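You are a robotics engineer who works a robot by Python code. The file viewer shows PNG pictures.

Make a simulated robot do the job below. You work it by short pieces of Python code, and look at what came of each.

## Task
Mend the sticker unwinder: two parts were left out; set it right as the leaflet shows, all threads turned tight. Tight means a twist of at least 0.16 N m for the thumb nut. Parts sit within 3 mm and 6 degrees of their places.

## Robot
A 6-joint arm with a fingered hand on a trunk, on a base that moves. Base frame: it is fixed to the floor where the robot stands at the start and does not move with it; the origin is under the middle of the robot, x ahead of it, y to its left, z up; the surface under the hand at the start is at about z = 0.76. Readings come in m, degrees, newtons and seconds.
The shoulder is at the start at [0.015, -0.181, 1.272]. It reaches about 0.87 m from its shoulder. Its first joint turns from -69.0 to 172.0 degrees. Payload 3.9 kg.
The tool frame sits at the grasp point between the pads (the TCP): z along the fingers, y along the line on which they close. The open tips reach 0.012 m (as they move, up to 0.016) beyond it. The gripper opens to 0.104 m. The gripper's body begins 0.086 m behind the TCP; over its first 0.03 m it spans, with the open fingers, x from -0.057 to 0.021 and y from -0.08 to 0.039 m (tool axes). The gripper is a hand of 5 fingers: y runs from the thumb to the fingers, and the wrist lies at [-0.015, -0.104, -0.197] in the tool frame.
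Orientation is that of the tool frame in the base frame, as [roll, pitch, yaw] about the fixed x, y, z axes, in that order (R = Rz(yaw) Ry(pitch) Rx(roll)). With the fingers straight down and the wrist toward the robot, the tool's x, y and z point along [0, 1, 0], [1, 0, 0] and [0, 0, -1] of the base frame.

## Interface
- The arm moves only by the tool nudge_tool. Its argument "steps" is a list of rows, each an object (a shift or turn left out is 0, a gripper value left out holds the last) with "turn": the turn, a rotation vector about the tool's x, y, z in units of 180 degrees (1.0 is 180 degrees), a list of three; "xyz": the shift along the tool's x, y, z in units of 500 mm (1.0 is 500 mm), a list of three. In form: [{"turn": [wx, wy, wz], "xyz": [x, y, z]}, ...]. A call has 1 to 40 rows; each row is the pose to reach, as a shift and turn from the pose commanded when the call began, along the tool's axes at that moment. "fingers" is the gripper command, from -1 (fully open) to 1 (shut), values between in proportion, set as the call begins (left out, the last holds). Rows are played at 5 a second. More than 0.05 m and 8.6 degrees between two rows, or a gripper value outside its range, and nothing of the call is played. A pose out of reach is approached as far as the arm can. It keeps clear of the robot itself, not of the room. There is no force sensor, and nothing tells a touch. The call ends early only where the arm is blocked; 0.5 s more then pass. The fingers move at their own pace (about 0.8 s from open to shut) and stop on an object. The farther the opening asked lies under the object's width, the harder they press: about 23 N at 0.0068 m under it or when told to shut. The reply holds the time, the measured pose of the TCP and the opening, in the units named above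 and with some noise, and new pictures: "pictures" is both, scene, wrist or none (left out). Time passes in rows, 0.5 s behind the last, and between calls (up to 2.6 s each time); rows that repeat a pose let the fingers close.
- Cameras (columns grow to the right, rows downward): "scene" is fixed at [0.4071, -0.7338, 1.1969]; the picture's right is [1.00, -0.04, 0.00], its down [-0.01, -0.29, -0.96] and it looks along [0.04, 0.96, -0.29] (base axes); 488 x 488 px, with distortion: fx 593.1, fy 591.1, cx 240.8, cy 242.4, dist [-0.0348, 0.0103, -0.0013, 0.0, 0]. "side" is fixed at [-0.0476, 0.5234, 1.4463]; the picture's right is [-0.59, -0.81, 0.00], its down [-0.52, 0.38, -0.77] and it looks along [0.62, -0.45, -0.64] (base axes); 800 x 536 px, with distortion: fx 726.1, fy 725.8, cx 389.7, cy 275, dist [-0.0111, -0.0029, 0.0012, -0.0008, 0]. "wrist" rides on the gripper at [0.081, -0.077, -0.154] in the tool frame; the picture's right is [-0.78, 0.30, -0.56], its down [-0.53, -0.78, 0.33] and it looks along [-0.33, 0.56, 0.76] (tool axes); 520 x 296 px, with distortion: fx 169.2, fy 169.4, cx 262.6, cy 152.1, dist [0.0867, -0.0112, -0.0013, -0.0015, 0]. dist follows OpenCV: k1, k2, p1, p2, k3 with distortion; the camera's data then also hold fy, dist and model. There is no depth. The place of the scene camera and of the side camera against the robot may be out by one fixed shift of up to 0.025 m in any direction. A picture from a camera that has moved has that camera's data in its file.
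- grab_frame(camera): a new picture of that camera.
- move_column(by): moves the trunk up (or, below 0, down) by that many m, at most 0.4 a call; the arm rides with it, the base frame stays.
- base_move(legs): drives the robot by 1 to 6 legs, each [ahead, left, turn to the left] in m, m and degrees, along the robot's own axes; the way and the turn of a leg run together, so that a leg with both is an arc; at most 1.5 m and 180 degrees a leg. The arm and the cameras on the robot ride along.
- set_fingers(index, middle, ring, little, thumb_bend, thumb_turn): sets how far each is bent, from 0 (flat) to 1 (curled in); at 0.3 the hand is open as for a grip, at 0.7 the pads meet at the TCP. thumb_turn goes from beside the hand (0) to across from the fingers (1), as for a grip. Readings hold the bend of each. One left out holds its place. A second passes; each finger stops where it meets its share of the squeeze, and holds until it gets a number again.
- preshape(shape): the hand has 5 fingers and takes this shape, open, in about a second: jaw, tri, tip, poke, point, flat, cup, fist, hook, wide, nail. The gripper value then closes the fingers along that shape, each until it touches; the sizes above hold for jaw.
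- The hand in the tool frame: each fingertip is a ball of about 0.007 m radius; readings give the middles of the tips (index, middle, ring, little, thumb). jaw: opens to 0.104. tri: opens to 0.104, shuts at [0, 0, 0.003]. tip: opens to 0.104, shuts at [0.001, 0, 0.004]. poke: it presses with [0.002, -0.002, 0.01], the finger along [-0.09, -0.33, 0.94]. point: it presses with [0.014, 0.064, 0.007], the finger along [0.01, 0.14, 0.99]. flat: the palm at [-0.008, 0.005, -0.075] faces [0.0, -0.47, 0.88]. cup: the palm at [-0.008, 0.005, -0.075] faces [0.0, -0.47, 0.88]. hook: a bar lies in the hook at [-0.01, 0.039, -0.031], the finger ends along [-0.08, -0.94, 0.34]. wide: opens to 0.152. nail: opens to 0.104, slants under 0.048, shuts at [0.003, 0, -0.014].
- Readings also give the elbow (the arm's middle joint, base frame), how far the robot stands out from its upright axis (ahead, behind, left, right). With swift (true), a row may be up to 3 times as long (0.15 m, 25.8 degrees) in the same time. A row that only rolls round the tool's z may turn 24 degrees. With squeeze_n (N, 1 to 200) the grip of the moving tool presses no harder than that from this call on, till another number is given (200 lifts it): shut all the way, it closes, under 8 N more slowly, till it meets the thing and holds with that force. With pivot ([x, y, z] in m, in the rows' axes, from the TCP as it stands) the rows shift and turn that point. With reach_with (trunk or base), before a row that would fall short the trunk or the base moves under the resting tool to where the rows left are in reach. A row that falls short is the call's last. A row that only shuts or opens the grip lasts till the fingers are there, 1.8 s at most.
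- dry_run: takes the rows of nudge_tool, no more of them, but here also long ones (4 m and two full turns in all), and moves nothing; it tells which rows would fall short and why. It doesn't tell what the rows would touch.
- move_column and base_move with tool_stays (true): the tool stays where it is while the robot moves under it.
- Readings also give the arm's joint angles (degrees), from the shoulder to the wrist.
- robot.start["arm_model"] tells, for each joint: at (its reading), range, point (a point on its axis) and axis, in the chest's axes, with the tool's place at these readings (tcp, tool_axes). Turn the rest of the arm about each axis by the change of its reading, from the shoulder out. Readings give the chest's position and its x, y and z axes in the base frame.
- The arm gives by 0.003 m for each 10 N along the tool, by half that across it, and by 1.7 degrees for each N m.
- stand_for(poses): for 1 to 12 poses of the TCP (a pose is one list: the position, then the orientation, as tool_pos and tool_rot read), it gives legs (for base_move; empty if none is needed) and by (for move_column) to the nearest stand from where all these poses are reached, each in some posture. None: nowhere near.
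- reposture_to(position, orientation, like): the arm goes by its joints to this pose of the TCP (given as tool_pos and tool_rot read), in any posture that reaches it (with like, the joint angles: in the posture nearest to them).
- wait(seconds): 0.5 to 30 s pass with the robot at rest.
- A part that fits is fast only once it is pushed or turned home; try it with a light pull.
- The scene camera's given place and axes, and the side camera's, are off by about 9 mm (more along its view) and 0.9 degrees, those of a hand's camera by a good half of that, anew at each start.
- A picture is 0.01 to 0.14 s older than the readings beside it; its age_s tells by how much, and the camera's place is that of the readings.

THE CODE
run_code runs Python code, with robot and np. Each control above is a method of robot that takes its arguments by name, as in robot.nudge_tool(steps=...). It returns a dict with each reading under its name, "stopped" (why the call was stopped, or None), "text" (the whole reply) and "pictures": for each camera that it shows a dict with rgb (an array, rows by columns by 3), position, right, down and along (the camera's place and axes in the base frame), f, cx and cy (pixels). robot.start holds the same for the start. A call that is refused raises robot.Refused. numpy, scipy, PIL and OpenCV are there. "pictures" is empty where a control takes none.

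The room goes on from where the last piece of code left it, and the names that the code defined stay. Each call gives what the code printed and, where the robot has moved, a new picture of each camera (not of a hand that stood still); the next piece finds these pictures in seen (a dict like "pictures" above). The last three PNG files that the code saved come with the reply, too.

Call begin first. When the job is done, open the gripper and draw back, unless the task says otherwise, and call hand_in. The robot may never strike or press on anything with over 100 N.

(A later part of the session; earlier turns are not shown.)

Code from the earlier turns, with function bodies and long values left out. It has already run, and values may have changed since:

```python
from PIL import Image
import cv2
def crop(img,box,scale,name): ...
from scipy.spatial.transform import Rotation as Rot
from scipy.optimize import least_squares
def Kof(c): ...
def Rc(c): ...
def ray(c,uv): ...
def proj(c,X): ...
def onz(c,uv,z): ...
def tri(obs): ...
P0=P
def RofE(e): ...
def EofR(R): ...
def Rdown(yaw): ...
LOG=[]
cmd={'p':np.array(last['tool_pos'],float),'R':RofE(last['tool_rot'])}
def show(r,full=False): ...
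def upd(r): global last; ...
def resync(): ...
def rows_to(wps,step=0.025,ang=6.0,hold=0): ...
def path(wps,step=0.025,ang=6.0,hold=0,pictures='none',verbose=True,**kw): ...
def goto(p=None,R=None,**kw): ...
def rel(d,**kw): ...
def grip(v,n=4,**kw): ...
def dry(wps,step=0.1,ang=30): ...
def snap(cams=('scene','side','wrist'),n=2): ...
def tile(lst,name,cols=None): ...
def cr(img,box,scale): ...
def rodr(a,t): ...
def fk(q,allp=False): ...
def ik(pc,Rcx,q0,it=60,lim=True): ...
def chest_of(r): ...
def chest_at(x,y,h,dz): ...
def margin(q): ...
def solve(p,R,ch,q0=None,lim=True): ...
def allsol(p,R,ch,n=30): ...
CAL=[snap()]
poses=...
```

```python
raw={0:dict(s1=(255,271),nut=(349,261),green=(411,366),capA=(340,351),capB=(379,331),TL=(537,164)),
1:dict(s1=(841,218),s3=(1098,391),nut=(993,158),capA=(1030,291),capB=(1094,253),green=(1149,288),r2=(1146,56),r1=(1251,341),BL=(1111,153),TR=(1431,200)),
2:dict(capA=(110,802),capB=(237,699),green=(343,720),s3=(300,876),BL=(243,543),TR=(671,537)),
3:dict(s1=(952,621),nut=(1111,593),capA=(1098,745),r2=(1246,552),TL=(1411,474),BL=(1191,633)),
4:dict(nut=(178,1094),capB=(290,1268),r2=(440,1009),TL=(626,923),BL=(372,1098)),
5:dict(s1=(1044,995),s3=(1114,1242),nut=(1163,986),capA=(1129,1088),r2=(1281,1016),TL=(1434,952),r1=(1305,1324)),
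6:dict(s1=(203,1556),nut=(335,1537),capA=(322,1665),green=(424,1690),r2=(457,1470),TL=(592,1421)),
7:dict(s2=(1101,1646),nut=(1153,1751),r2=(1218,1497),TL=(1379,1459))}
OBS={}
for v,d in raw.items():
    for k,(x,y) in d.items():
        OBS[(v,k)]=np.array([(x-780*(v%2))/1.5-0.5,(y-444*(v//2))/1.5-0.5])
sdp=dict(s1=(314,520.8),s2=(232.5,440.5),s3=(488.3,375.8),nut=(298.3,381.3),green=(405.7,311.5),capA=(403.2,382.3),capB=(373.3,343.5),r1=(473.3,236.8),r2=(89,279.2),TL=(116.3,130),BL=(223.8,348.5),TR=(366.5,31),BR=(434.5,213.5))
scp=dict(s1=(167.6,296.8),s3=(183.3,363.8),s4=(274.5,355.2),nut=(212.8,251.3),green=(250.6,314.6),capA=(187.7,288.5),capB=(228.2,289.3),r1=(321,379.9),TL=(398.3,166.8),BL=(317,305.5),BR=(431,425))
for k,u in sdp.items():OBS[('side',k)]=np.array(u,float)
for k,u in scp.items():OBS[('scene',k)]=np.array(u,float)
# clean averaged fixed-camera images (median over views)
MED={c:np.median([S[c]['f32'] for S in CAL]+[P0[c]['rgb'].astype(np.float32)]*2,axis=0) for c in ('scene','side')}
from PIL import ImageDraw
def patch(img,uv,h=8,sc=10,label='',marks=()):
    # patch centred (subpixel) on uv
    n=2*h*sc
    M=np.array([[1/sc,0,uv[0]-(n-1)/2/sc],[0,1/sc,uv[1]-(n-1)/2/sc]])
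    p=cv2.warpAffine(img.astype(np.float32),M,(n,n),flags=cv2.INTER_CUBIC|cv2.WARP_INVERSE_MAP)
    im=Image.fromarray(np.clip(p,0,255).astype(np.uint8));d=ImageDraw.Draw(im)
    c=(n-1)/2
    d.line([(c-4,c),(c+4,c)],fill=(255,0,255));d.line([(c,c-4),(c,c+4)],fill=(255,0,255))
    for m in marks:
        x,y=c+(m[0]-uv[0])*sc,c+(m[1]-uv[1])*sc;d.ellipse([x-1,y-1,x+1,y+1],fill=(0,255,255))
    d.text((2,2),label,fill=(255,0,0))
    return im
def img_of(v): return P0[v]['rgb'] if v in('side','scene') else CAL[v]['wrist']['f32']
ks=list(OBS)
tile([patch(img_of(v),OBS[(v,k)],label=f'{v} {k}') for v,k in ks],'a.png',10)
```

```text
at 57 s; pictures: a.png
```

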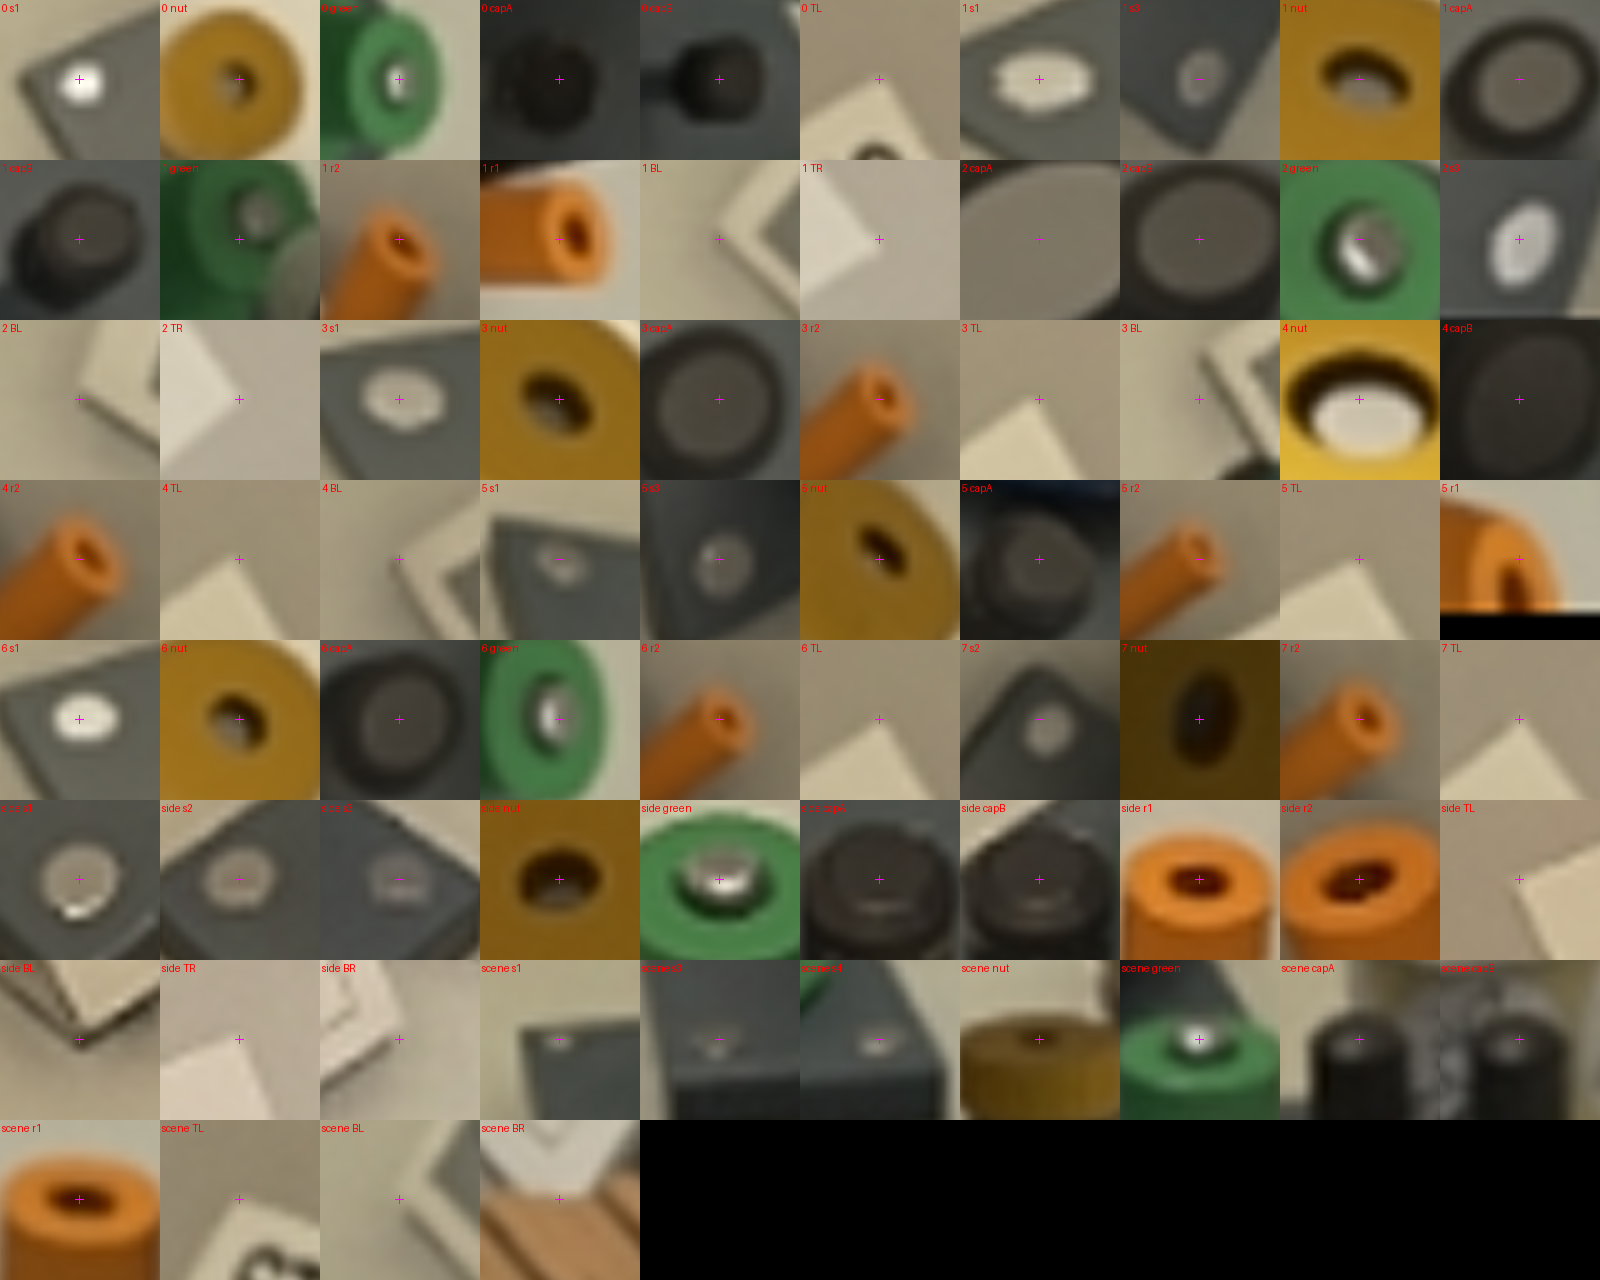

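```python
cor={(0,'s1'):(.25,.35),(0,'nut'):(-.45,.45),(0,'green'):(-.45,.15),(0,'capB'):(.7,0),(0,'TL'):(.15,-.35),(1,'s1'):(.35,0),(1,'s3'):(.25,-.35),(1,'nut'):(.65,0),(1,'capA'):(.75,.45),
(1,'capB'):(1.25,-.95),(1,'green'):(1.05,-2.45),(1,'r2'):(.35,.55),(1,'r1'):(1.65,-.45),(1,'BL'):(-.35,-.45),(1,'TR'):(.25,.35),(2,'capB'):(.65,-.35),(2,'green'):(.25,1.25),(2,'s3'):(.45,.45),
(2,'BL'):(-.25,-.25),(2,'TR'):(.25,-.15),(3,'s1'):(.35,-.05),(3,'nut'):(-.25,.45),(3,'capA'):(-.55,.55),(3,'r2'):(.45,-.45),(3,'TL'):(-.55,-.55),(3,'BL'):(.35,-4.75),(4,'nut'):(.25,.55),(4,'capB'):(1,.55),
(4,'r2'):(1.05,-.45),(4,'TL'):(-.55,-.35),(4,'BL'):(-.75,.25),(5,'s1'):(.15,.35),(5,'s3'):(.45,.55),(5,'nut'):(.25,-.75),(5,'capA'):(.35,0),(5,'r2'):(0,-.75),(5,'TL'):(-.25,0),
(6,'s1'):(.65,-.25),(6,'nut'):(-.15,.35),(6,'capA'):(.25,.15),(6,'green'):(-1.25,-.25),(6,'r2'):(.55,-.15),(6,'TL'):(.15,-.15),(7,'s2'):(.95,.95),(7,'nut'):(.55,0),(7,'r2'):(.75,-.15),(7,'TL'):(.25,-.25),
('side','s1'):(0,0),('side','s2'):(0,-.15),('side','s3'):(0,0),('side','nut'):(0,0),('side','green'):(.25,.75),('side','capA'):(0,-.75),('side','capB'):(0,-.95),('side','r1'):(-.15,.25),('side','r2'):(-.15,.15),('side','TL'):(-.25,0),('side','TR'):(.15,-.45),('side','BL'):(.2,-.3),
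('scene','s1'):(0,.15),('scene','s3'):(-.35,.45),('scene','nut'):(0,0),('scene','green'):(.15,1.25),('scene','capA'):(0,0),('scene','capB'):(0,0),('scene','r1'):(.15,.15),('scene','TL'):(-.15,-.45),('scene','BL'):(.45,.85)}
O2={k:OBS[k]+np.array(v) for k,v in cor.items()}
def adj(c,d):
    # d: shift (camera axes) and turn (camera axes)
    R=Rot.from_matrix(Rc(c)).as_matrix();R2=R@Rot.from_rotvec(d[3:]).as_matrix()
    o=dict(c);o['position']=np.array(c['position'])+R@d[:3];o['right'],o['down'],o['along']=R2.T;return o
names=sorted({k for v,k in O2})
def cam_raw(v): return P0[v] if v in('side','scene') else CAL[v]['wrist']
X0={k:tri([(cam_raw(v),u) for (v,kk),u in O2.items() if kk==k])[0] for k in names}
TIPOBS=[]  # (snap, cam, tool-frame point, uv)
def unpack(x):
    D={'wrist':x[0:6],'scene':x[6:12],'side':x[12:18]};V=x[18:18+6*len(CAL)].reshape(-1,6);X=dict(zip(names,x[18+6*len(CAL):].reshape(-1,3)));return D,V,X
def resid(x,detail=False):
    D,V,X=unpack(x);r=[];det={}
    cams={v:adj(P0[v],D[v]) for v in('side','scene')}
    for i in range(len(CAL)):cams[i]=adj(adj(CAL[i]['wrist'],D['wrist']),V[i])
    for (v,k),u in O2.items():
        e=proj(cams[v],X[k])-u;r+=list(e/0.3);det[(v,k)]=e
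    for S,c,t,u,sg in TIPOBS:
        cam=cams[c] if c!='wrist' else adj(S['wrist'],D['wrist'])
        e=proj(cam,S['p']+S['R']@t)-u;r+=list(e/sg);det[(S['i'],c,tuple(np.round(t,3)))]=e
    r+=list(D['wrist'][:3]/0.004)+list(D['wrist'][3:]/0.008)
    for c in('side','scene'):r+=list(D[c][:3]/0.015)+list(D[c][3:]/0.015)
    r+=list((V[:,:3]/0.0005).ravel())+list((V[:,3:]/0.0015).ravel())
    return det if detail else np.array(r)
x0=np.r_[np.zeros(18+6*len(CAL)),np.ravel([X0[k] for k in names])]
sol=least_squares(resid,x0,loss='soft_l1',x_scale=0.001)
D,V,X=unpack(sol.x)
for k in D:print(k,D[k][:3]*1000,np.degrees(D[k][3:]))
print(V[:,:3]*1000,np.degrees(V[:,3:]))
for k in X:print(k,X[k])
det=resid(sol.x,True);print('rms',np.sqrt(np.mean([e**2 for e in det.values()])),{k:np.round(e,1) for k,e in det.items() if np.abs(e).max()>0.6})
def cam(S,c): return adj(S[c],D[c])
ps=[]
for S in CAL:
    for c in('side','scene'):
        T=S['p']+S['tips']@S['R'].T;uv=proj(cam(S,c),T)
        ps.append(patch(S[c]['f32'],proj(cam(S,c),S['p']),h=40 if c=='side' else 20,sc=5 if c=='side' else 10,label=f"{S['i']} {c}",marks=uv[[0,1,4]]))
tile(ps,'a.png',4)
```

```text
wrist [2.8511 1.9002 2.597 ] [ 0.2627  0.0837 -0.03  ]
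scene [  7.1713  -4.0597 -25.5015] [0.065  0.2977 0.2212]
side [ 9.3465 -9.7184  1.2869] [-0.2164  0.405  -0.3113]
[[ 0.4427  0.2874 -0.0702]
 [ 0.9893 -0.0092 -0.1153]
 [-0.1351 -0.04   -0.5815]
 [-1.7802  1.4605 -0.0899]
 [ 0.0977 -0.3779  0.1065]
 [-0.1355 -0.2105  0.0669]
 [-0.0868 -0.1545  0.4795]
 [-0.0092 -0.0029  0.1771]] [[-0.094   0.0661 -0.034 ]
 [ 0.0399  0.0258  0.0346]
 [ 0.006   0.0176  0.0081]
 [-0.0763 -0.0827 -0.0414]
 [ 0.0398  0.0431 -0.007 ]
 [ 0.0484 -0.0181 -0.0189]
 [ 0.0056 -0.0484  0.017 ]
 [ 0.0025 -0.0105  0.0404]]
BL [0.6125 0.2858 0.765 ]
TL [0.7586 0.3134 1.0292]
TR [ 0.8353 -0.1026  1.0298]
capA [0.3704 0.1777 0.8492]
capB [0.4386 0.1694 0.849 ]
green [0.4715 0.0956 0.832 ]
nut [0.4138 0.2825 0.8801]
r1 [ 0.5499 -0.087   0.8205]
r2 [0.7851 0.3913 0.8177]
s1 [0.325  0.3261 0.7747]
s2 [0.4664 0.3469 0.7743]
s3 [0.3662 0.0461 0.7767]
rms 0.18905301981978562 {(0, 'capB'): array([1.3, 0. ]), (1, 'TR'): array([-0. ,  0.7])}
at 57 s; pictures: a.png
```

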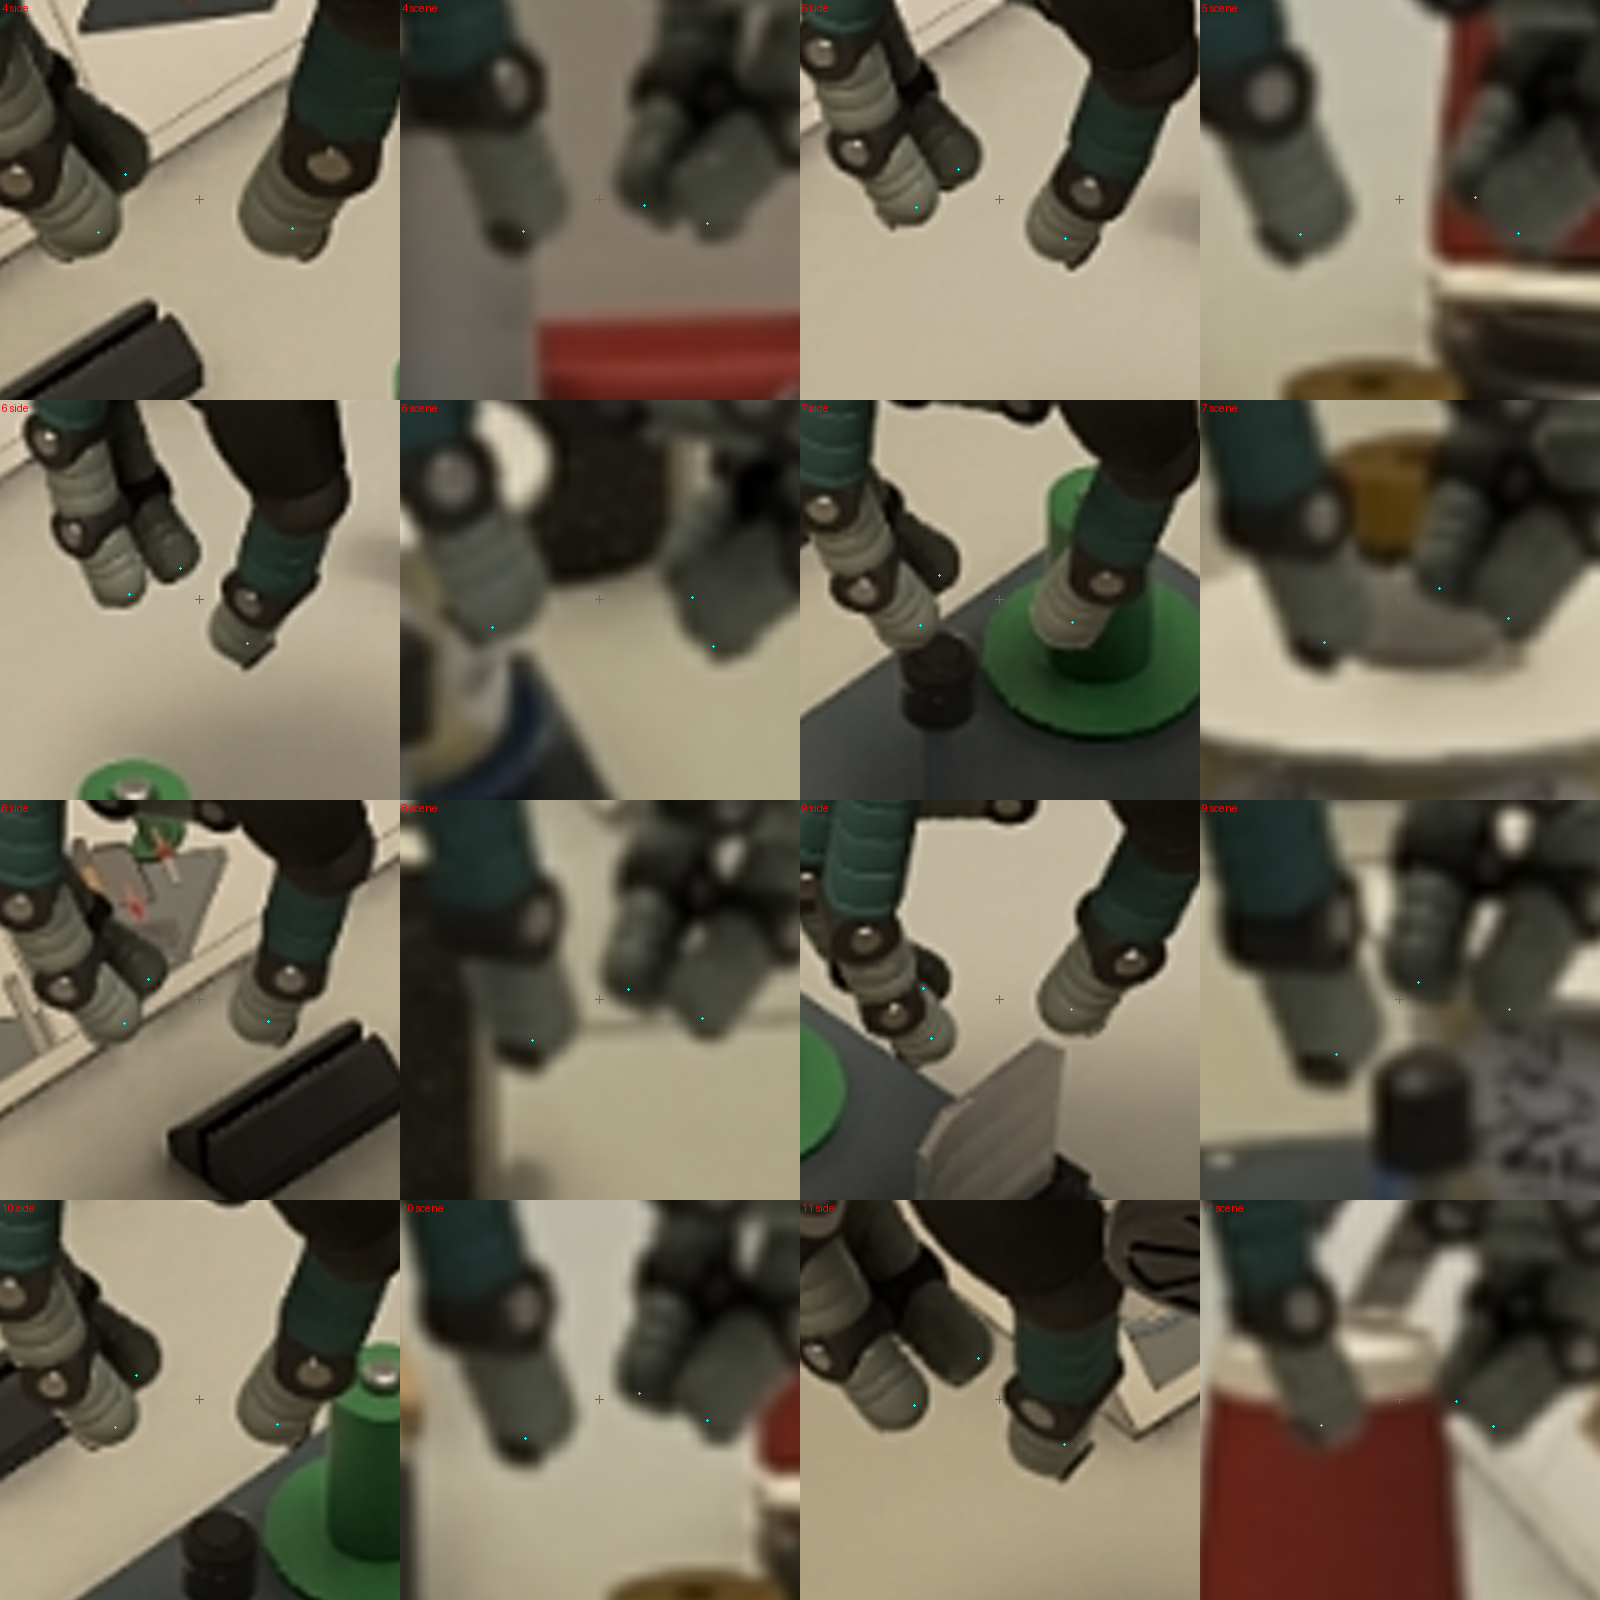

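```python
pk={'side':{0:((0,0),{4:(281,215),0:(80,217),1:(110,152)}),1:((800,0),{4:(1061,229),0:(903,193),1:(949,155)}),2:((0,400),{4:(240,630),0:(116,578),1:(171,552)}),
3:((800,400),{4:(1061,614),0:(907,615),1:(929,563)}),4:((0,800),{4:(260,1013),0:(111,1012),1:(138,967)}),5:((800,800),{4:(1070,1001),0:(925,1030)}),6:((0,1200),{4:(272,1409),0:(104,1413),1:(128,1356)}),7:((800,1200),{4:(1045,1440),0:(894,1396),1:(958,1351)})},
'scene':{0:((400,0),{4:(526,200)}),1:((1200,0),{4:(1308,212)}),2:((400,400),{4:(500,597)}),4:((400,800),{4:(536,1020)}),5:((1200,800),{4:(1336,1028)}),6:((400,1200),{4:(533,1415)}),7:((1200,1200),{4:(1326,1408)})}}
TP=[]
for c in pk:
    for i,(o,d) in pk[c].items():
        S=CAL[i];c0=proj(cam(S,c),S['p']);s_=5 if c=='side' else 10
        for j,u in d.items(): TP.append((i,c,j,c0+(np.array(u)-o-199.5)/s_))
for j,u in {0:(259.2,166.2),1:(270.2,173.8),4:(254.5,196.8)}.items(): TP.append((0,'wrist',j,np.array(u)))
nV=len(CAL)
def unpack2(x):
    D={'wrist':x[0:6],'scene':x[6:12],'side':x[12:18]};V=x[18:18+6*nV].reshape(-1,6);T=x[18+6*nV:27+6*nV].reshape(3,3);X=dict(zip(names,x[27+6*nV:].reshape(-1,3)));return D,V,T,X
def moved(c,S,v):
    # apply base-frame correction v (shift, turn about TCP) to a camera that rides on the tool
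    dR=Rot.from_rotvec(v[3:]).as_matrix();o=dict(c)
    o['position']=S['p']+v[:3]+dR@(c['position']-S['p'])
    for k in('right','down','along'):o[k]=dR@c[k]
    return o
def resid2(x,detail=False):
    D,V,T,X=unpack2(x);r=[];det={}
    cams={v:adj(P0[v],D[v]) for v in('side','scene')}
    for i in range(nV):cams[i]=moved(adj(CAL[i]['wrist'],D['wrist']),CAL[i],V[i])
    for (v,k),u in O2.items():
        e=proj(cams[v],X[k])-u;r+=list(e/0.3);det[(v,k)]=e
    for i,c,j,u in TP:
        S=CAL[i];t=S['tips'][j]+T[{0:0,1:1,4:2}[j]]
        e=proj(cams[c if c!='wrist' else i],S['p']+V[i,:3]+Rot.from_rotvec(V[i,3:]).as_matrix()@S['R']@t)-u;r+=list(e/0.6);det[(i,c,j)]=e
    r+=list(D['wrist'][:3]/0.004)+list(D['wrist'][3:]/0.008)
    for c in('side','scene'):r+=list(D[c][:3]/0.015)+list(D[c][3:]/0.015)
    r+=list((V[:,:3]/0.0007).ravel())+list((V[:,3:]/0.0015).ravel())+list(T.ravel()/0.0007)
    return det if detail else np.array(r)
x0=np.r_[sol.x[:18],np.zeros(6*nV+9),np.ravel([X[k] for k in names])]
sol2=least_squares(resid2,x0,loss='soft_l1',x_scale=0.001)
D,V,T,X=unpack2(sol2.x)
for k in D:print(k,D[k][:3]*1000,np.degrees(D[k][3:]))
for i in range(nV):print(i,V[i,:3]*1000,np.degrees(V[i,3:]),'true-cmd',(CAL[i]['p']+V[i,:3]-CAL[i]['cmd']['p'])*1000)
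print(T*1000)
for k in X:print(k,X[k])
det=resid2(sol2.x,True);print('rms',np.sqrt(np.mean([e**2 for e in det.values()])),{k:np.round(e,1) for k,e in det.items() if np.abs(e).max()>0.7})
```

```text
wrist [0.9552 5.71   5.8281] [0.3154 0.1281 0.0799]
scene [  3.2756   0.6071 -24.1745] [0.0681 0.4778 0.1746]
side [12.6916 -8.0048  6.206 ] [-0.3128  0.3151 -0.1574]
0 [ 0.2282 -0.5304  0.2403] [-0.1517  0.0023 -0.0484] true-cmd [ 0.2616 -0.497   0.207 ]
1 [ 0.7183 -0.4975 -0.0081] [ 0.0772 -0.0945 -0.0237] true-cmd [-0.3817  1.1025  1.0419]
2 [0.2206 0.3081 0.5171] [-0.0153 -0.0086 -0.0027] true-cmd [-1.0794 -0.2919  0.9671]
3 [-1.9273 -0.4571 -1.2134] [-0.0942  0.1394  0.0454] true-cmd [-1.2773  1.9429 -0.5634]
4 [-0.0677  0.4923  0.2076] [ 0.0202 -0.0803 -0.0078] true-cmd [0.0823 1.7923 1.6576]
5 [-0.9381  0.6344 -0.0484] [ 0.0196 -0.0085  0.0573] true-cmd [0.3119 0.2344 0.9516]
6 [ 0.0193  0.0968 -0.0179] [0.0525 0.1077 0.0243] true-cmd [-1.6307  2.4968  0.4321]
7 [ 0.3733  0.0162 -0.1777] [-0.0047 -0.0275 -0.0335] true-cmd [-0.1267  0.5162 -0.3777]
[[ 0.346   0.5231 -0.1873]
 [ 0.1129  0.215  -0.4528]
 [ 0.1082 -0.2687  0.6465]]
BL [0.6119 0.2838 0.7611]
TL [0.7575 0.3105 1.0251]
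TR [ 0.831  -0.1029  1.0257]
capA [0.37   0.1758 0.845 ]
capB [0.4378 0.1677 0.8449]
green [0.4705 0.094  0.8279]
nut [0.4133 0.2804 0.8759]
r1 [ 0.5484 -0.0878  0.8161]
r2 [0.7847 0.3889 0.8138]
s1 [0.3249 0.3242 0.7706]
s2 [0.4656 0.3452 0.771 ]
s3 [0.3655 0.0448 0.7725]
rms 0.42820945403789845 {(0, 'capB'): array([1.2, 0.1]), (1, 'side', 4): array([-0.8, -0.9]), (1, 'side', 0): array([ 0.2, -0.7]), (1, 'side', 1): array([-0.2, -0.9]), (3, 'side', 4): array([2.2, 1.4]), (3, 'side', 0): array([1.8, 1.4]), (3, 'side', 1): array([1.5, 1.4]), (6, 'side', 4): array([-0.7,  1. ]), (6, 'side', 1): array([-0.8,  1.1]), (7, 'side', 4): array([ 0.7, -0.5]), (7, 'side', 1): array([ 0.4, -0.9]), (0, 'wrist', 1): array([0.1, 0.8]), (0, 'wrist', 4): array([1. , 0.8])}
at 57 s; pictures: none, as the robot has not moved
```

```python
def circ(c,r,axis=(0,0,1),n=48):
    a=np.array(axis,float);a/=np.linalg.norm(a);u=np.cross(a,[1,0,0]);u/=np.linalg.norm(u);v=np.cross(a,u)
    t=np.linspace(0,2*np.pi,n,endpoint=False);return np.array(c)+r*(np.outer(np.cos(t),u)+np.outer(np.sin(t),v))
def view(S,c,X,half=0.04,size=500,pts=None,label='',gain=1.0,gamma=1.0,camx=None):
    cm=camx or cam(S,c);X=np.array(X,float)
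    dist=(X-cm['position'])@cm['along'];uv=proj(cm,X);sc=size/(2*half*cm['f']/dist)
    M=np.array([[1/sc,0,uv[0]-(size-1)/2/sc],[0,1/sc,uv[1]-(size-1)/2/sc]])
    img=S[c]['f32'] if 'f32' in S[c] else S[c]['rgb'].astype(np.float32)
    p=cv2.warpAffine(img,M,(size,size),flags=cv2.INTER_CUBIC|cv2.WARP_INVERSE_MAP)
    p=255*(np.clip(p*gain,0,255)/255)**gamma
    im=Image.fromarray(p.astype(np.uint8)).copy();a=np.array(im)
    if pts is not None:
        cols=[(0,255,255),(255,0,255),(255,255,0),(0,255,0),(255,0,0)]
        for k,PP in enumerate(pts):
            for m in np.atleast_2d(proj(cm,PP)):
                x,y=(size-1)/2+(m-uv)*sc
                if 0<=x<size-1 and 0<=y<size-1: a[int(y):int(y)+2,int(x):int(x)+2]=cols[k%5]
    cv2.putText(a,f'{c} {label}',(3,14),0,0.5,(255,0,0),1)
    return Image.fromarray(a)
def cyl(xy,r,z0,z1,n=32): return np.vstack([circ([xy[0],xy[1],z0],r,n=n),circ([xy[0],xy[1],z1],r,n=n)])
SM={c:dict(P0[c],f32=MED[c]) for c in MED}
S0={c:dict(P0[c]) for c in MED}
ps=[]
for k in('capA','capB'):
    for c in('side','scene'):
        ps.append(view(S0,c,X[k]-[0,0,0.037],half=0.045,size=520,gamma=0.6,pts=[cyl(X[k],0.008,0.828,0.843),cyl(X[k],0.0035,0.7715,0.828,12)]))
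for c in('side','scene'): ps.append(view(S0,c,X['r1']-[0,0,0.027],half=0.045,size=520,pts=[cyl(X['r1'],0.0095,0.761,0.816),circ(X['r1'],0.004,n=12)]))
ps.append(view(S0,'side',X['r2']-[0,0,0.027],half=0.045,size=520,pts=[cyl(X['r2'],0.0095,0.759,0.814),circ(X['r2'],0.004,n=12)]))
for c in('side','scene'): ps.append(view(S0,c,X['nut']-[0,0,0.015],half=0.045,size=520,pts=[cyl(X['nut'],0.015,0.863,0.876)]))
tile(ps,'a.png',3)
```

```text
at 57 s; pictures: a.png
```

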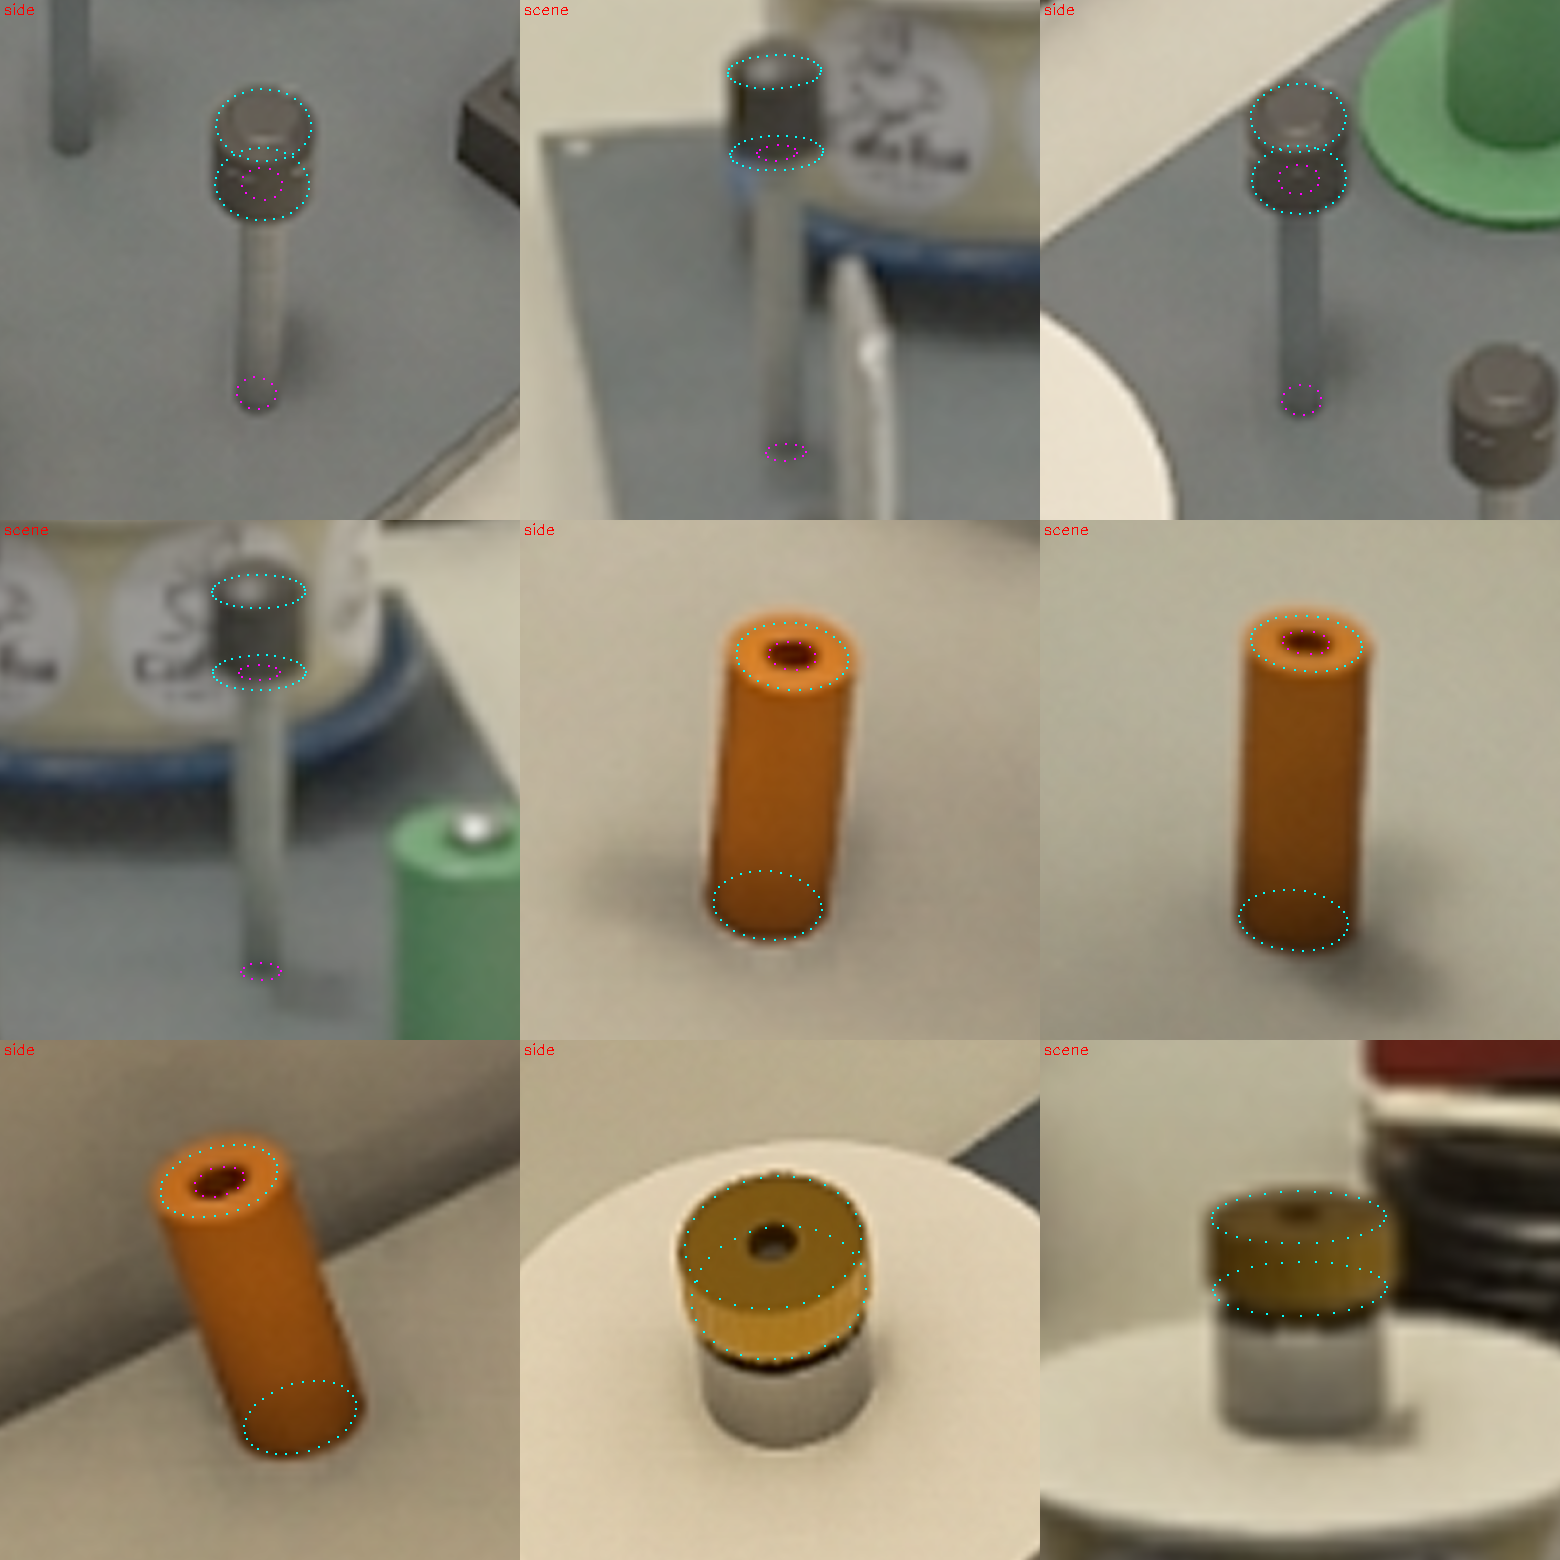

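```python
csd=cam(S0,'side');csc=cam(S0,'scene')
print('front edge side',[onz(csd,u,0.76) for u in ((388,535),(600,351),(799,177))])
print('front edge scene',[onz(csc,u,0.76) for u in ((155,487),(135,270),(128,184))])
print('back edge side',[onz(csd,u,0.76) for u in ((0,339),(40,321),(172,254))])
print('back edge scene',[onz(csc,u,0.76) for u in ((352,243),(335,229))])
cw=cam(CAL[7],'wrist')
print('back edge wrist',[onz(cw,u,0.76) for u in ((185,1),(233,57),(265,92))])
print('leaflet foot',onz(csd,(145,284),0.761),'BR',onz(csd,(434,213),0.761))
print('holder',[onz(csd,u,0.76) for u in ((309,323),(324,335),(357,314))])
print('lids',onz(csd,(135,500),0.76),tri([(csd,(116,420)),(cw,(207,136))]))
print('board',[onz(csd,u,0.76) for u in ((530,247),(625,297),(733,202))],'sticks',[onz(csd,u,0.76) for u in ((477,205),(515,224),(548,205))])
tile([cr(CAL[7]['wrist']['rgb'],(200,40,400,180),5),cr(P0['side']['rgb'],(0,220,200,360),5)],'a.png',1)
```

```text
front edge side [array([0.2717, 0.2684, 0.76  ]), array([ 0.3181, -0.1111,  0.76  ]), array([ 0.3938, -0.7257,  0.76  ])]
front edge scene [array([ 0.3442, -0.2112,  0.76  ]), array([0.2383, 0.5181, 0.76  ]), array([0.0919, 1.5448, 0.76  ])]
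back edge side [array([0.8042, 0.5155, 0.76  ]), array([0.8079, 0.4623, 0.76  ]), array([0.8391, 0.2571, 0.76  ])]
back edge scene [array([0.7774, 0.7014, 0.76  ]), array([0.7615, 0.8406, 0.76  ])]
back edge wrist [array([0.7675, 0.7685, 0.76  ]), array([0.7861, 0.6055, 0.76  ]), array([0.8062, 0.4794, 0.76  ])]
leaflet foot [0.7957 0.3173 0.761 ] BR [ 0.687  -0.1311  0.761 ]
holder [array([0.5881, 0.1687, 0.76  ]), array([0.5566, 0.1647, 0.76  ]), array([0.5642, 0.1059, 0.76  ])]
lids [0.4654 0.4629 0.76  ] (array([0.5115, 0.4489, 0.8388]), [0.0015, 0.0015])
board [array([ 0.5308, -0.1948,  0.76  ]), array([ 0.3682, -0.222 ,  0.76  ]), array([ 0.4172, -0.5601,  0.76  ])] sticks [array([ 0.6638, -0.2044,  0.76  ]), array([ 0.5879, -0.2181,  0.76  ]), array([ 0.5943, -0.3002,  0.76  ])]
at 57 s; pictures: a.png
```

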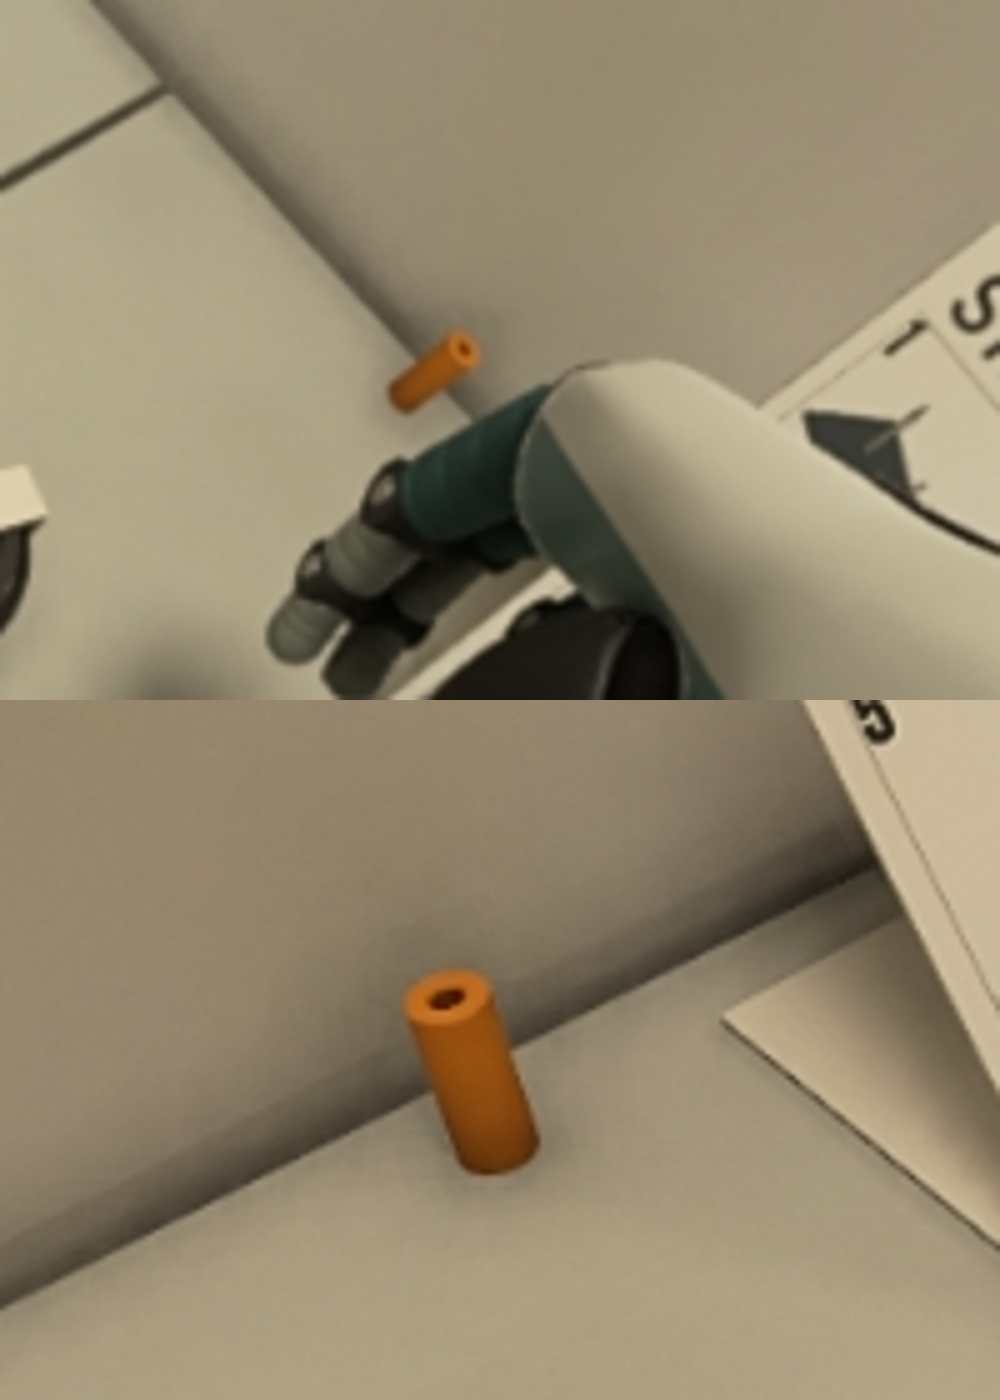

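```python
crop(CAL[7]['scene']['rgb'],(0,80,400,380),4,'a.png')
fl=[onz(csc,u,0.0) for u in ((5,356.5),(140,347))];print(fl)
th=np.radians(8.2);U=np.array([np.cos(th),np.sin(th),0]);Vv=np.array([-np.sin(th),np.cos(th),0])
print([f@Vv for f in fl])
vf=np.mean([f@Vv for f in fl])
for u in ((264.3,20),(264.8,100)):
    o,d=ray(csc,u);p=o+d*(vf-o@Vv)/(d@Vv);print(p,p@U)
for u in ((155,487),(135,270),(128,184),(352,243),(335,229)):
    p=onz(csc,u,0.76);print(u,p@U,p@Vv)
```

```text
[array([-0.4854,  1.5909,  0.    ]), array([0.0887, 1.6553, 0.    ])]
[np.float64(1.6438863702832307), np.float64(1.6256770234232223)]
[0.6378 1.7436 1.3803] 0.8799382253838656
[0.6431 1.7443 1.0678] 0.8853088686711079
(155, 487) 0.3105441890332696 -0.2580945337607999
(135, 270) 0.30980339918526406 0.47881035156046514
(128, 184) 0.31125778411628996 1.5158779788286298
(352, 243) 0.8694639635821609 0.5833505826201615
(335, 229) 0.8736407266051965 0.7233605538782617
at 57 s; pictures: a.png
```

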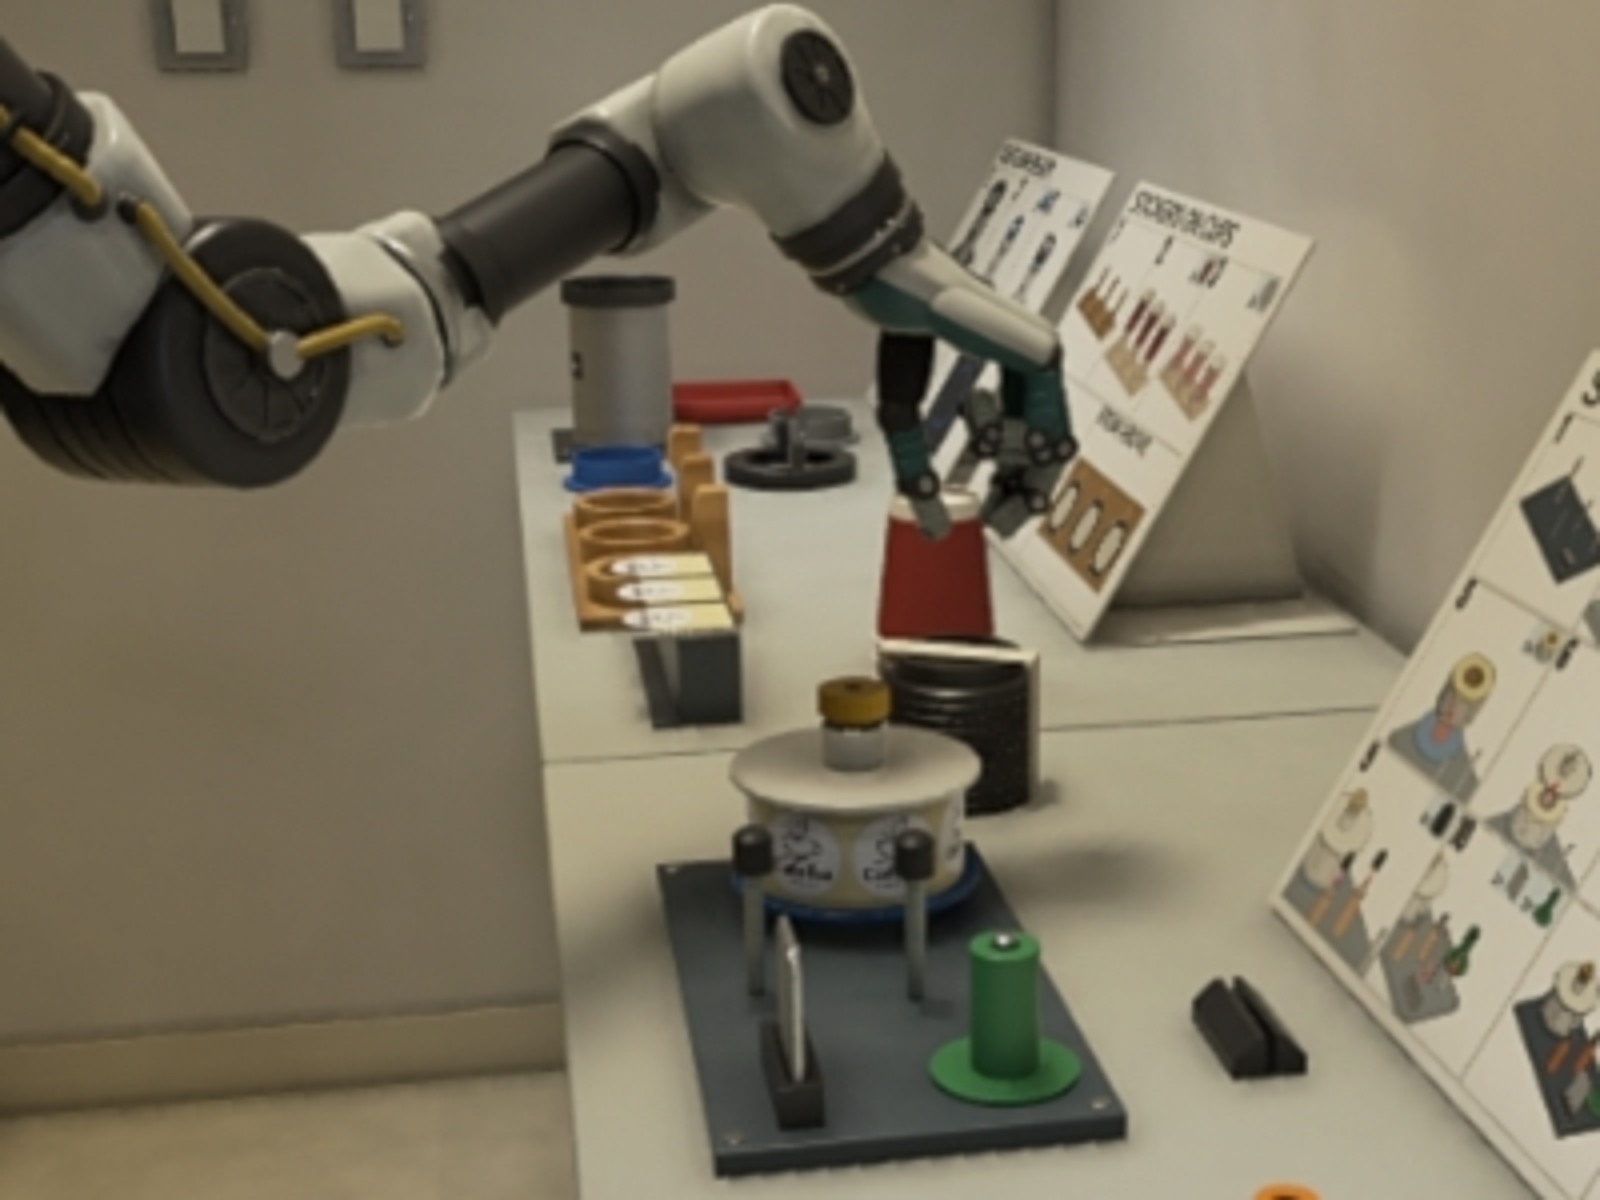

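```python
St=LOG[2];cst=cam(St,'scene')
def on_toolx(S,c,uv,x):
    o,d=ray(c,uv);ot=S['R'].T@(o-S['p']);dt=S['R'].T@d;return ot+dt*(x-ot[0])/dt[0]
for nm,(a,b),x in (('tip',(1148,483),-0.009),('DIP',(1192,459),-0.016),('PIP',(1235,378),-0.016),('PIPout',(1259,372),-0.009),('MCP',(1205,210),-0.009),('MCPout',(1226,205),0.0),('ringPIP',(1168,380),-0.035),('littlePIP',(1148,355),-0.052),('thumbIP',(1010,415),-0.007),('thumbMCP',(975,305),-0.01)):
    print(nm,on_toolx(St,cst,((a-720)/3+59.5,b/3+59.5),x))
HS=np.array([[0.009,0.024,0.004,0.008],[-0.009,0.024,0.004,0.008],[0.01,0.037,-0.007,0.008],[-0.009,0.037,-0.007,0.008],[0.012,0.046,-0.033,0.009],[-0.009,0.046,-0.033,0.009],
 [0.013,0.033,-0.08,0.011],[-0.047,0.018,-0.08,0.011],[-0.03,0.024,-0.035,0.009],[-0.047,0.018,-0.04,0.009],[0,-0.024,0.004,0.009],[0,-0.035,-0.018,0.009],[0,-0.04,-0.05,0.012],
 [-0.015,-0.02,-0.11,0.04],[-0.015,-0.07,-0.16,0.045],[-0.015,-0.104,-0.197,0.05],[0.081,-0.077,-0.154,0.03]])
def seg(a,b,r,n=5): return [list(a+(b-a)*t)+[r] for t in np.linspace(0,1,n)]
def arm_spheres(q,ch):
    p,R,ps,As=fk(q,True);W=lambda x:ch[1]@x+ch[0]
    sh,el,w6=W(ps[1]),W(ps[2]),W(ps[4]);a5=ch[1]@As[3];w5=W(ps[3])+a5*((w6-W(ps[3]))@a5)
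    sp=seg(sh,el,0.06)+seg(el,W(ps[3]),0.075,2)+seg(W(ps[3]),w5,0.05)+seg(w5,w6+(w6-w5)*0.2,0.05,3)
    return np.array(sp)
def hand_spheres(p,R): return np.c_[p+HS[:,:3]@R.T,HS[:,3]]
Lo=X['BL'];La=X['TL']-X['BL'];Lb=X['TR']-X['TL']
def clear(sp):
    c=sp[:,:3];r=sp[:,3];o={}
    a=np.clip((c-Lo)@La/(La@La),0,1);b=np.clip((c-Lo)@Lb/(Lb@Lb),0,2)
    o['leaf']=(np.linalg.norm(c-(Lo+np.outer(a,La)+np.outer(b,Lb)),axis=1)-r).min()
    o['wall']=(0.882-c@U-r).min()
    def cy(xy,rad,top): return (np.hypot(np.maximum(np.linalg.norm(c[:,:2]-xy,axis=1)-rad,0),np.maximum(c[:,2]-top,0))-r).min()
    o['lids']=cy([0.475,0.452],0.06,0.845);o['unw']=min(cy(X['nut'][:2],0.06,0.845),cy(X['nut'][:2],0.02,0.877))
    o['table']=(np.hypot(np.maximum(0.31-c@U,0),np.maximum(c[:,2]-0.76,0))-r).min()
    return o
def Rtilt(yaw,tilt): return Rot.from_rotvec(-Vv*np.radians(tilt)).as_matrix()@Rdown(yaw)
g2=np.array([X['r2'][0],X['r2'][1],0.803])
for yaw in (60,70,80,98):
    for tilt in (0,10,15,20,25):
        R=Rtilt(yaw,tilt);p=g2-R@[0,0.001,0.004]
        print(yaw,tilt,{k:round(v,3) for k,v in clear(hand_spheres(p,R)).items()})
```

```text
tip [-0.009   0.0152  0.0009]
DIP [-0.016   0.0288 -0.0083]
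PIP [-0.016   0.042  -0.0332]
PIPout [-0.009   0.0496 -0.0336]
MCP [-0.009   0.0336 -0.0826]
MCPout [ 0.      0.0402 -0.0831]
ringPIP [-0.035   0.0219 -0.0366]
littlePIP [-0.052   0.0164 -0.0472]
thumbIP [-0.007  -0.0265 -0.0207]
thumbMCP [-0.01   -0.0353 -0.0551]
60 0 {'leaf': np.float64(0.059), 'wall': np.float64(-0.002), 'lids': np.float64(0.17), 'unw': np.float64(0.247), 'table': np.float64(0.034)}
60 10 {'leaf': np.float64(0.051), 'wall': np.float64(0.005), 'lids': np.float64(0.135), 'unw': np.float64(0.21), 'table': np.float64(0.031)}
60 15 {'leaf': np.float64(0.049), 'wall': np.float64(0.009), 'lids': np.float64(0.116), 'unw': np.float64(0.192), 'table': np.float64(0.029)}
60 20 {'leaf': np.float64(0.046), 'wall': np.float64(0.013), 'lids': np.float64(0.098), 'unw': np.float64(0.174), 'table': np.float64(0.027)}
60 25 {'leaf': np.float64(0.045), 'wall': np.float64(0.015), 'lids': np.float64(0.079), 'unw': np.float64(0.157), 'table': np.float64(0.026)}
70 0 {'leaf': np.float64(0.05), 'wall': np.float64(-0.004), 'lids': np.float64(0.169), 'unw': np.float64(0.236), 'table': np.float64(0.034)}
70 10 {'leaf': np.float64(0.048), 'wall': np.float64(0.003), 'lids': np.float64(0.133), 'unw': np.float64(0.198), 'table': np.float64(0.03)}
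70 15 {'leaf': np.float64(0.045), 'wall': np.float64(0.007), 'lids': np.float64(0.114), 'unw': np.float64(0.18), 'table': np.float64(0.028)}
70 20 {'leaf': np.float64(0.042), 'wall': np.float64(0.011), 'lids': np.float64(0.096), 'unw': np.float64(0.161), 'table': np.float64(0.026)}
70 25 {'leaf': np.float64(0.04), 'wall': np.float64(0.014), 'lids': np.float64(0.077), 'unw': np.float64(0.143), 'table': np.float64(0.025)}
80 0 {'leaf': np.float64(0.038), 'wall': np.float64(-0.006), 'lids': np.float64(0.17), 'unw': np.float64(0.228), 'table': np.float64(0.034)}
80 10 {'leaf': np.float64(0.04), 'wall': np.float64(0.002), 'lids': np.float64(0.134), 'unw': np.float64(0.189), 'table': np.float64(0.03)}
80 15 {'leaf': np.float64(0.041), 'wall': np.float64(0.006), 'lids': np.float64(0.116), 'unw': np.float64(0.17), 'table': np.float64(0.028)}
80 20 {'leaf': np.float64(0.039), 'wall': np.float64(0.01), 'lids': np.float64(0.098), 'unw': np.float64(0.152), 'table': np.float64(0.026)}
80 25 {'leaf': np.float64(0.037), 'wall': np.float64(0.013), 'lids': np.float64(0.08), 'unw': np.float64(0.133), 'table': np.float64(0.024)}
98 0 {'leaf': np.float64(0.015), 'wall': np.float64(-0.004), 'lids': np.float64(0.169), 'unw': np.float64(0.222), 'table': np.float64(0.034)}
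98 10 {'leaf': np.float64(0.018), 'wall': np.float64(0.003), 'lids': np.float64(0.138), 'unw': np.float64(0.183), 'table': np.float64(0.03)}
98 15 {'leaf': np.float64(0.02), 'wall': np.float64(0.007), 'lids': np.float64(0.123), 'unw': np.float64(0.163), 'table': np.float64(0.028)}
98 20 {'leaf': np.float64(0.023), 'wall': np.float64(0.011), 'lids': np.float64(0.108), 'unw': np.float64(0.144), 'table': np.float64(0.025)}
98 25 {'leaf': np.float64(0.025), 'wall': np.float64(0.014), 'lids': np.float64(0.093), 'unw': np.float64(0.125), 'table': np.float64(0.023)}
at 57 s; pictures: none, as the robot has not moved
```

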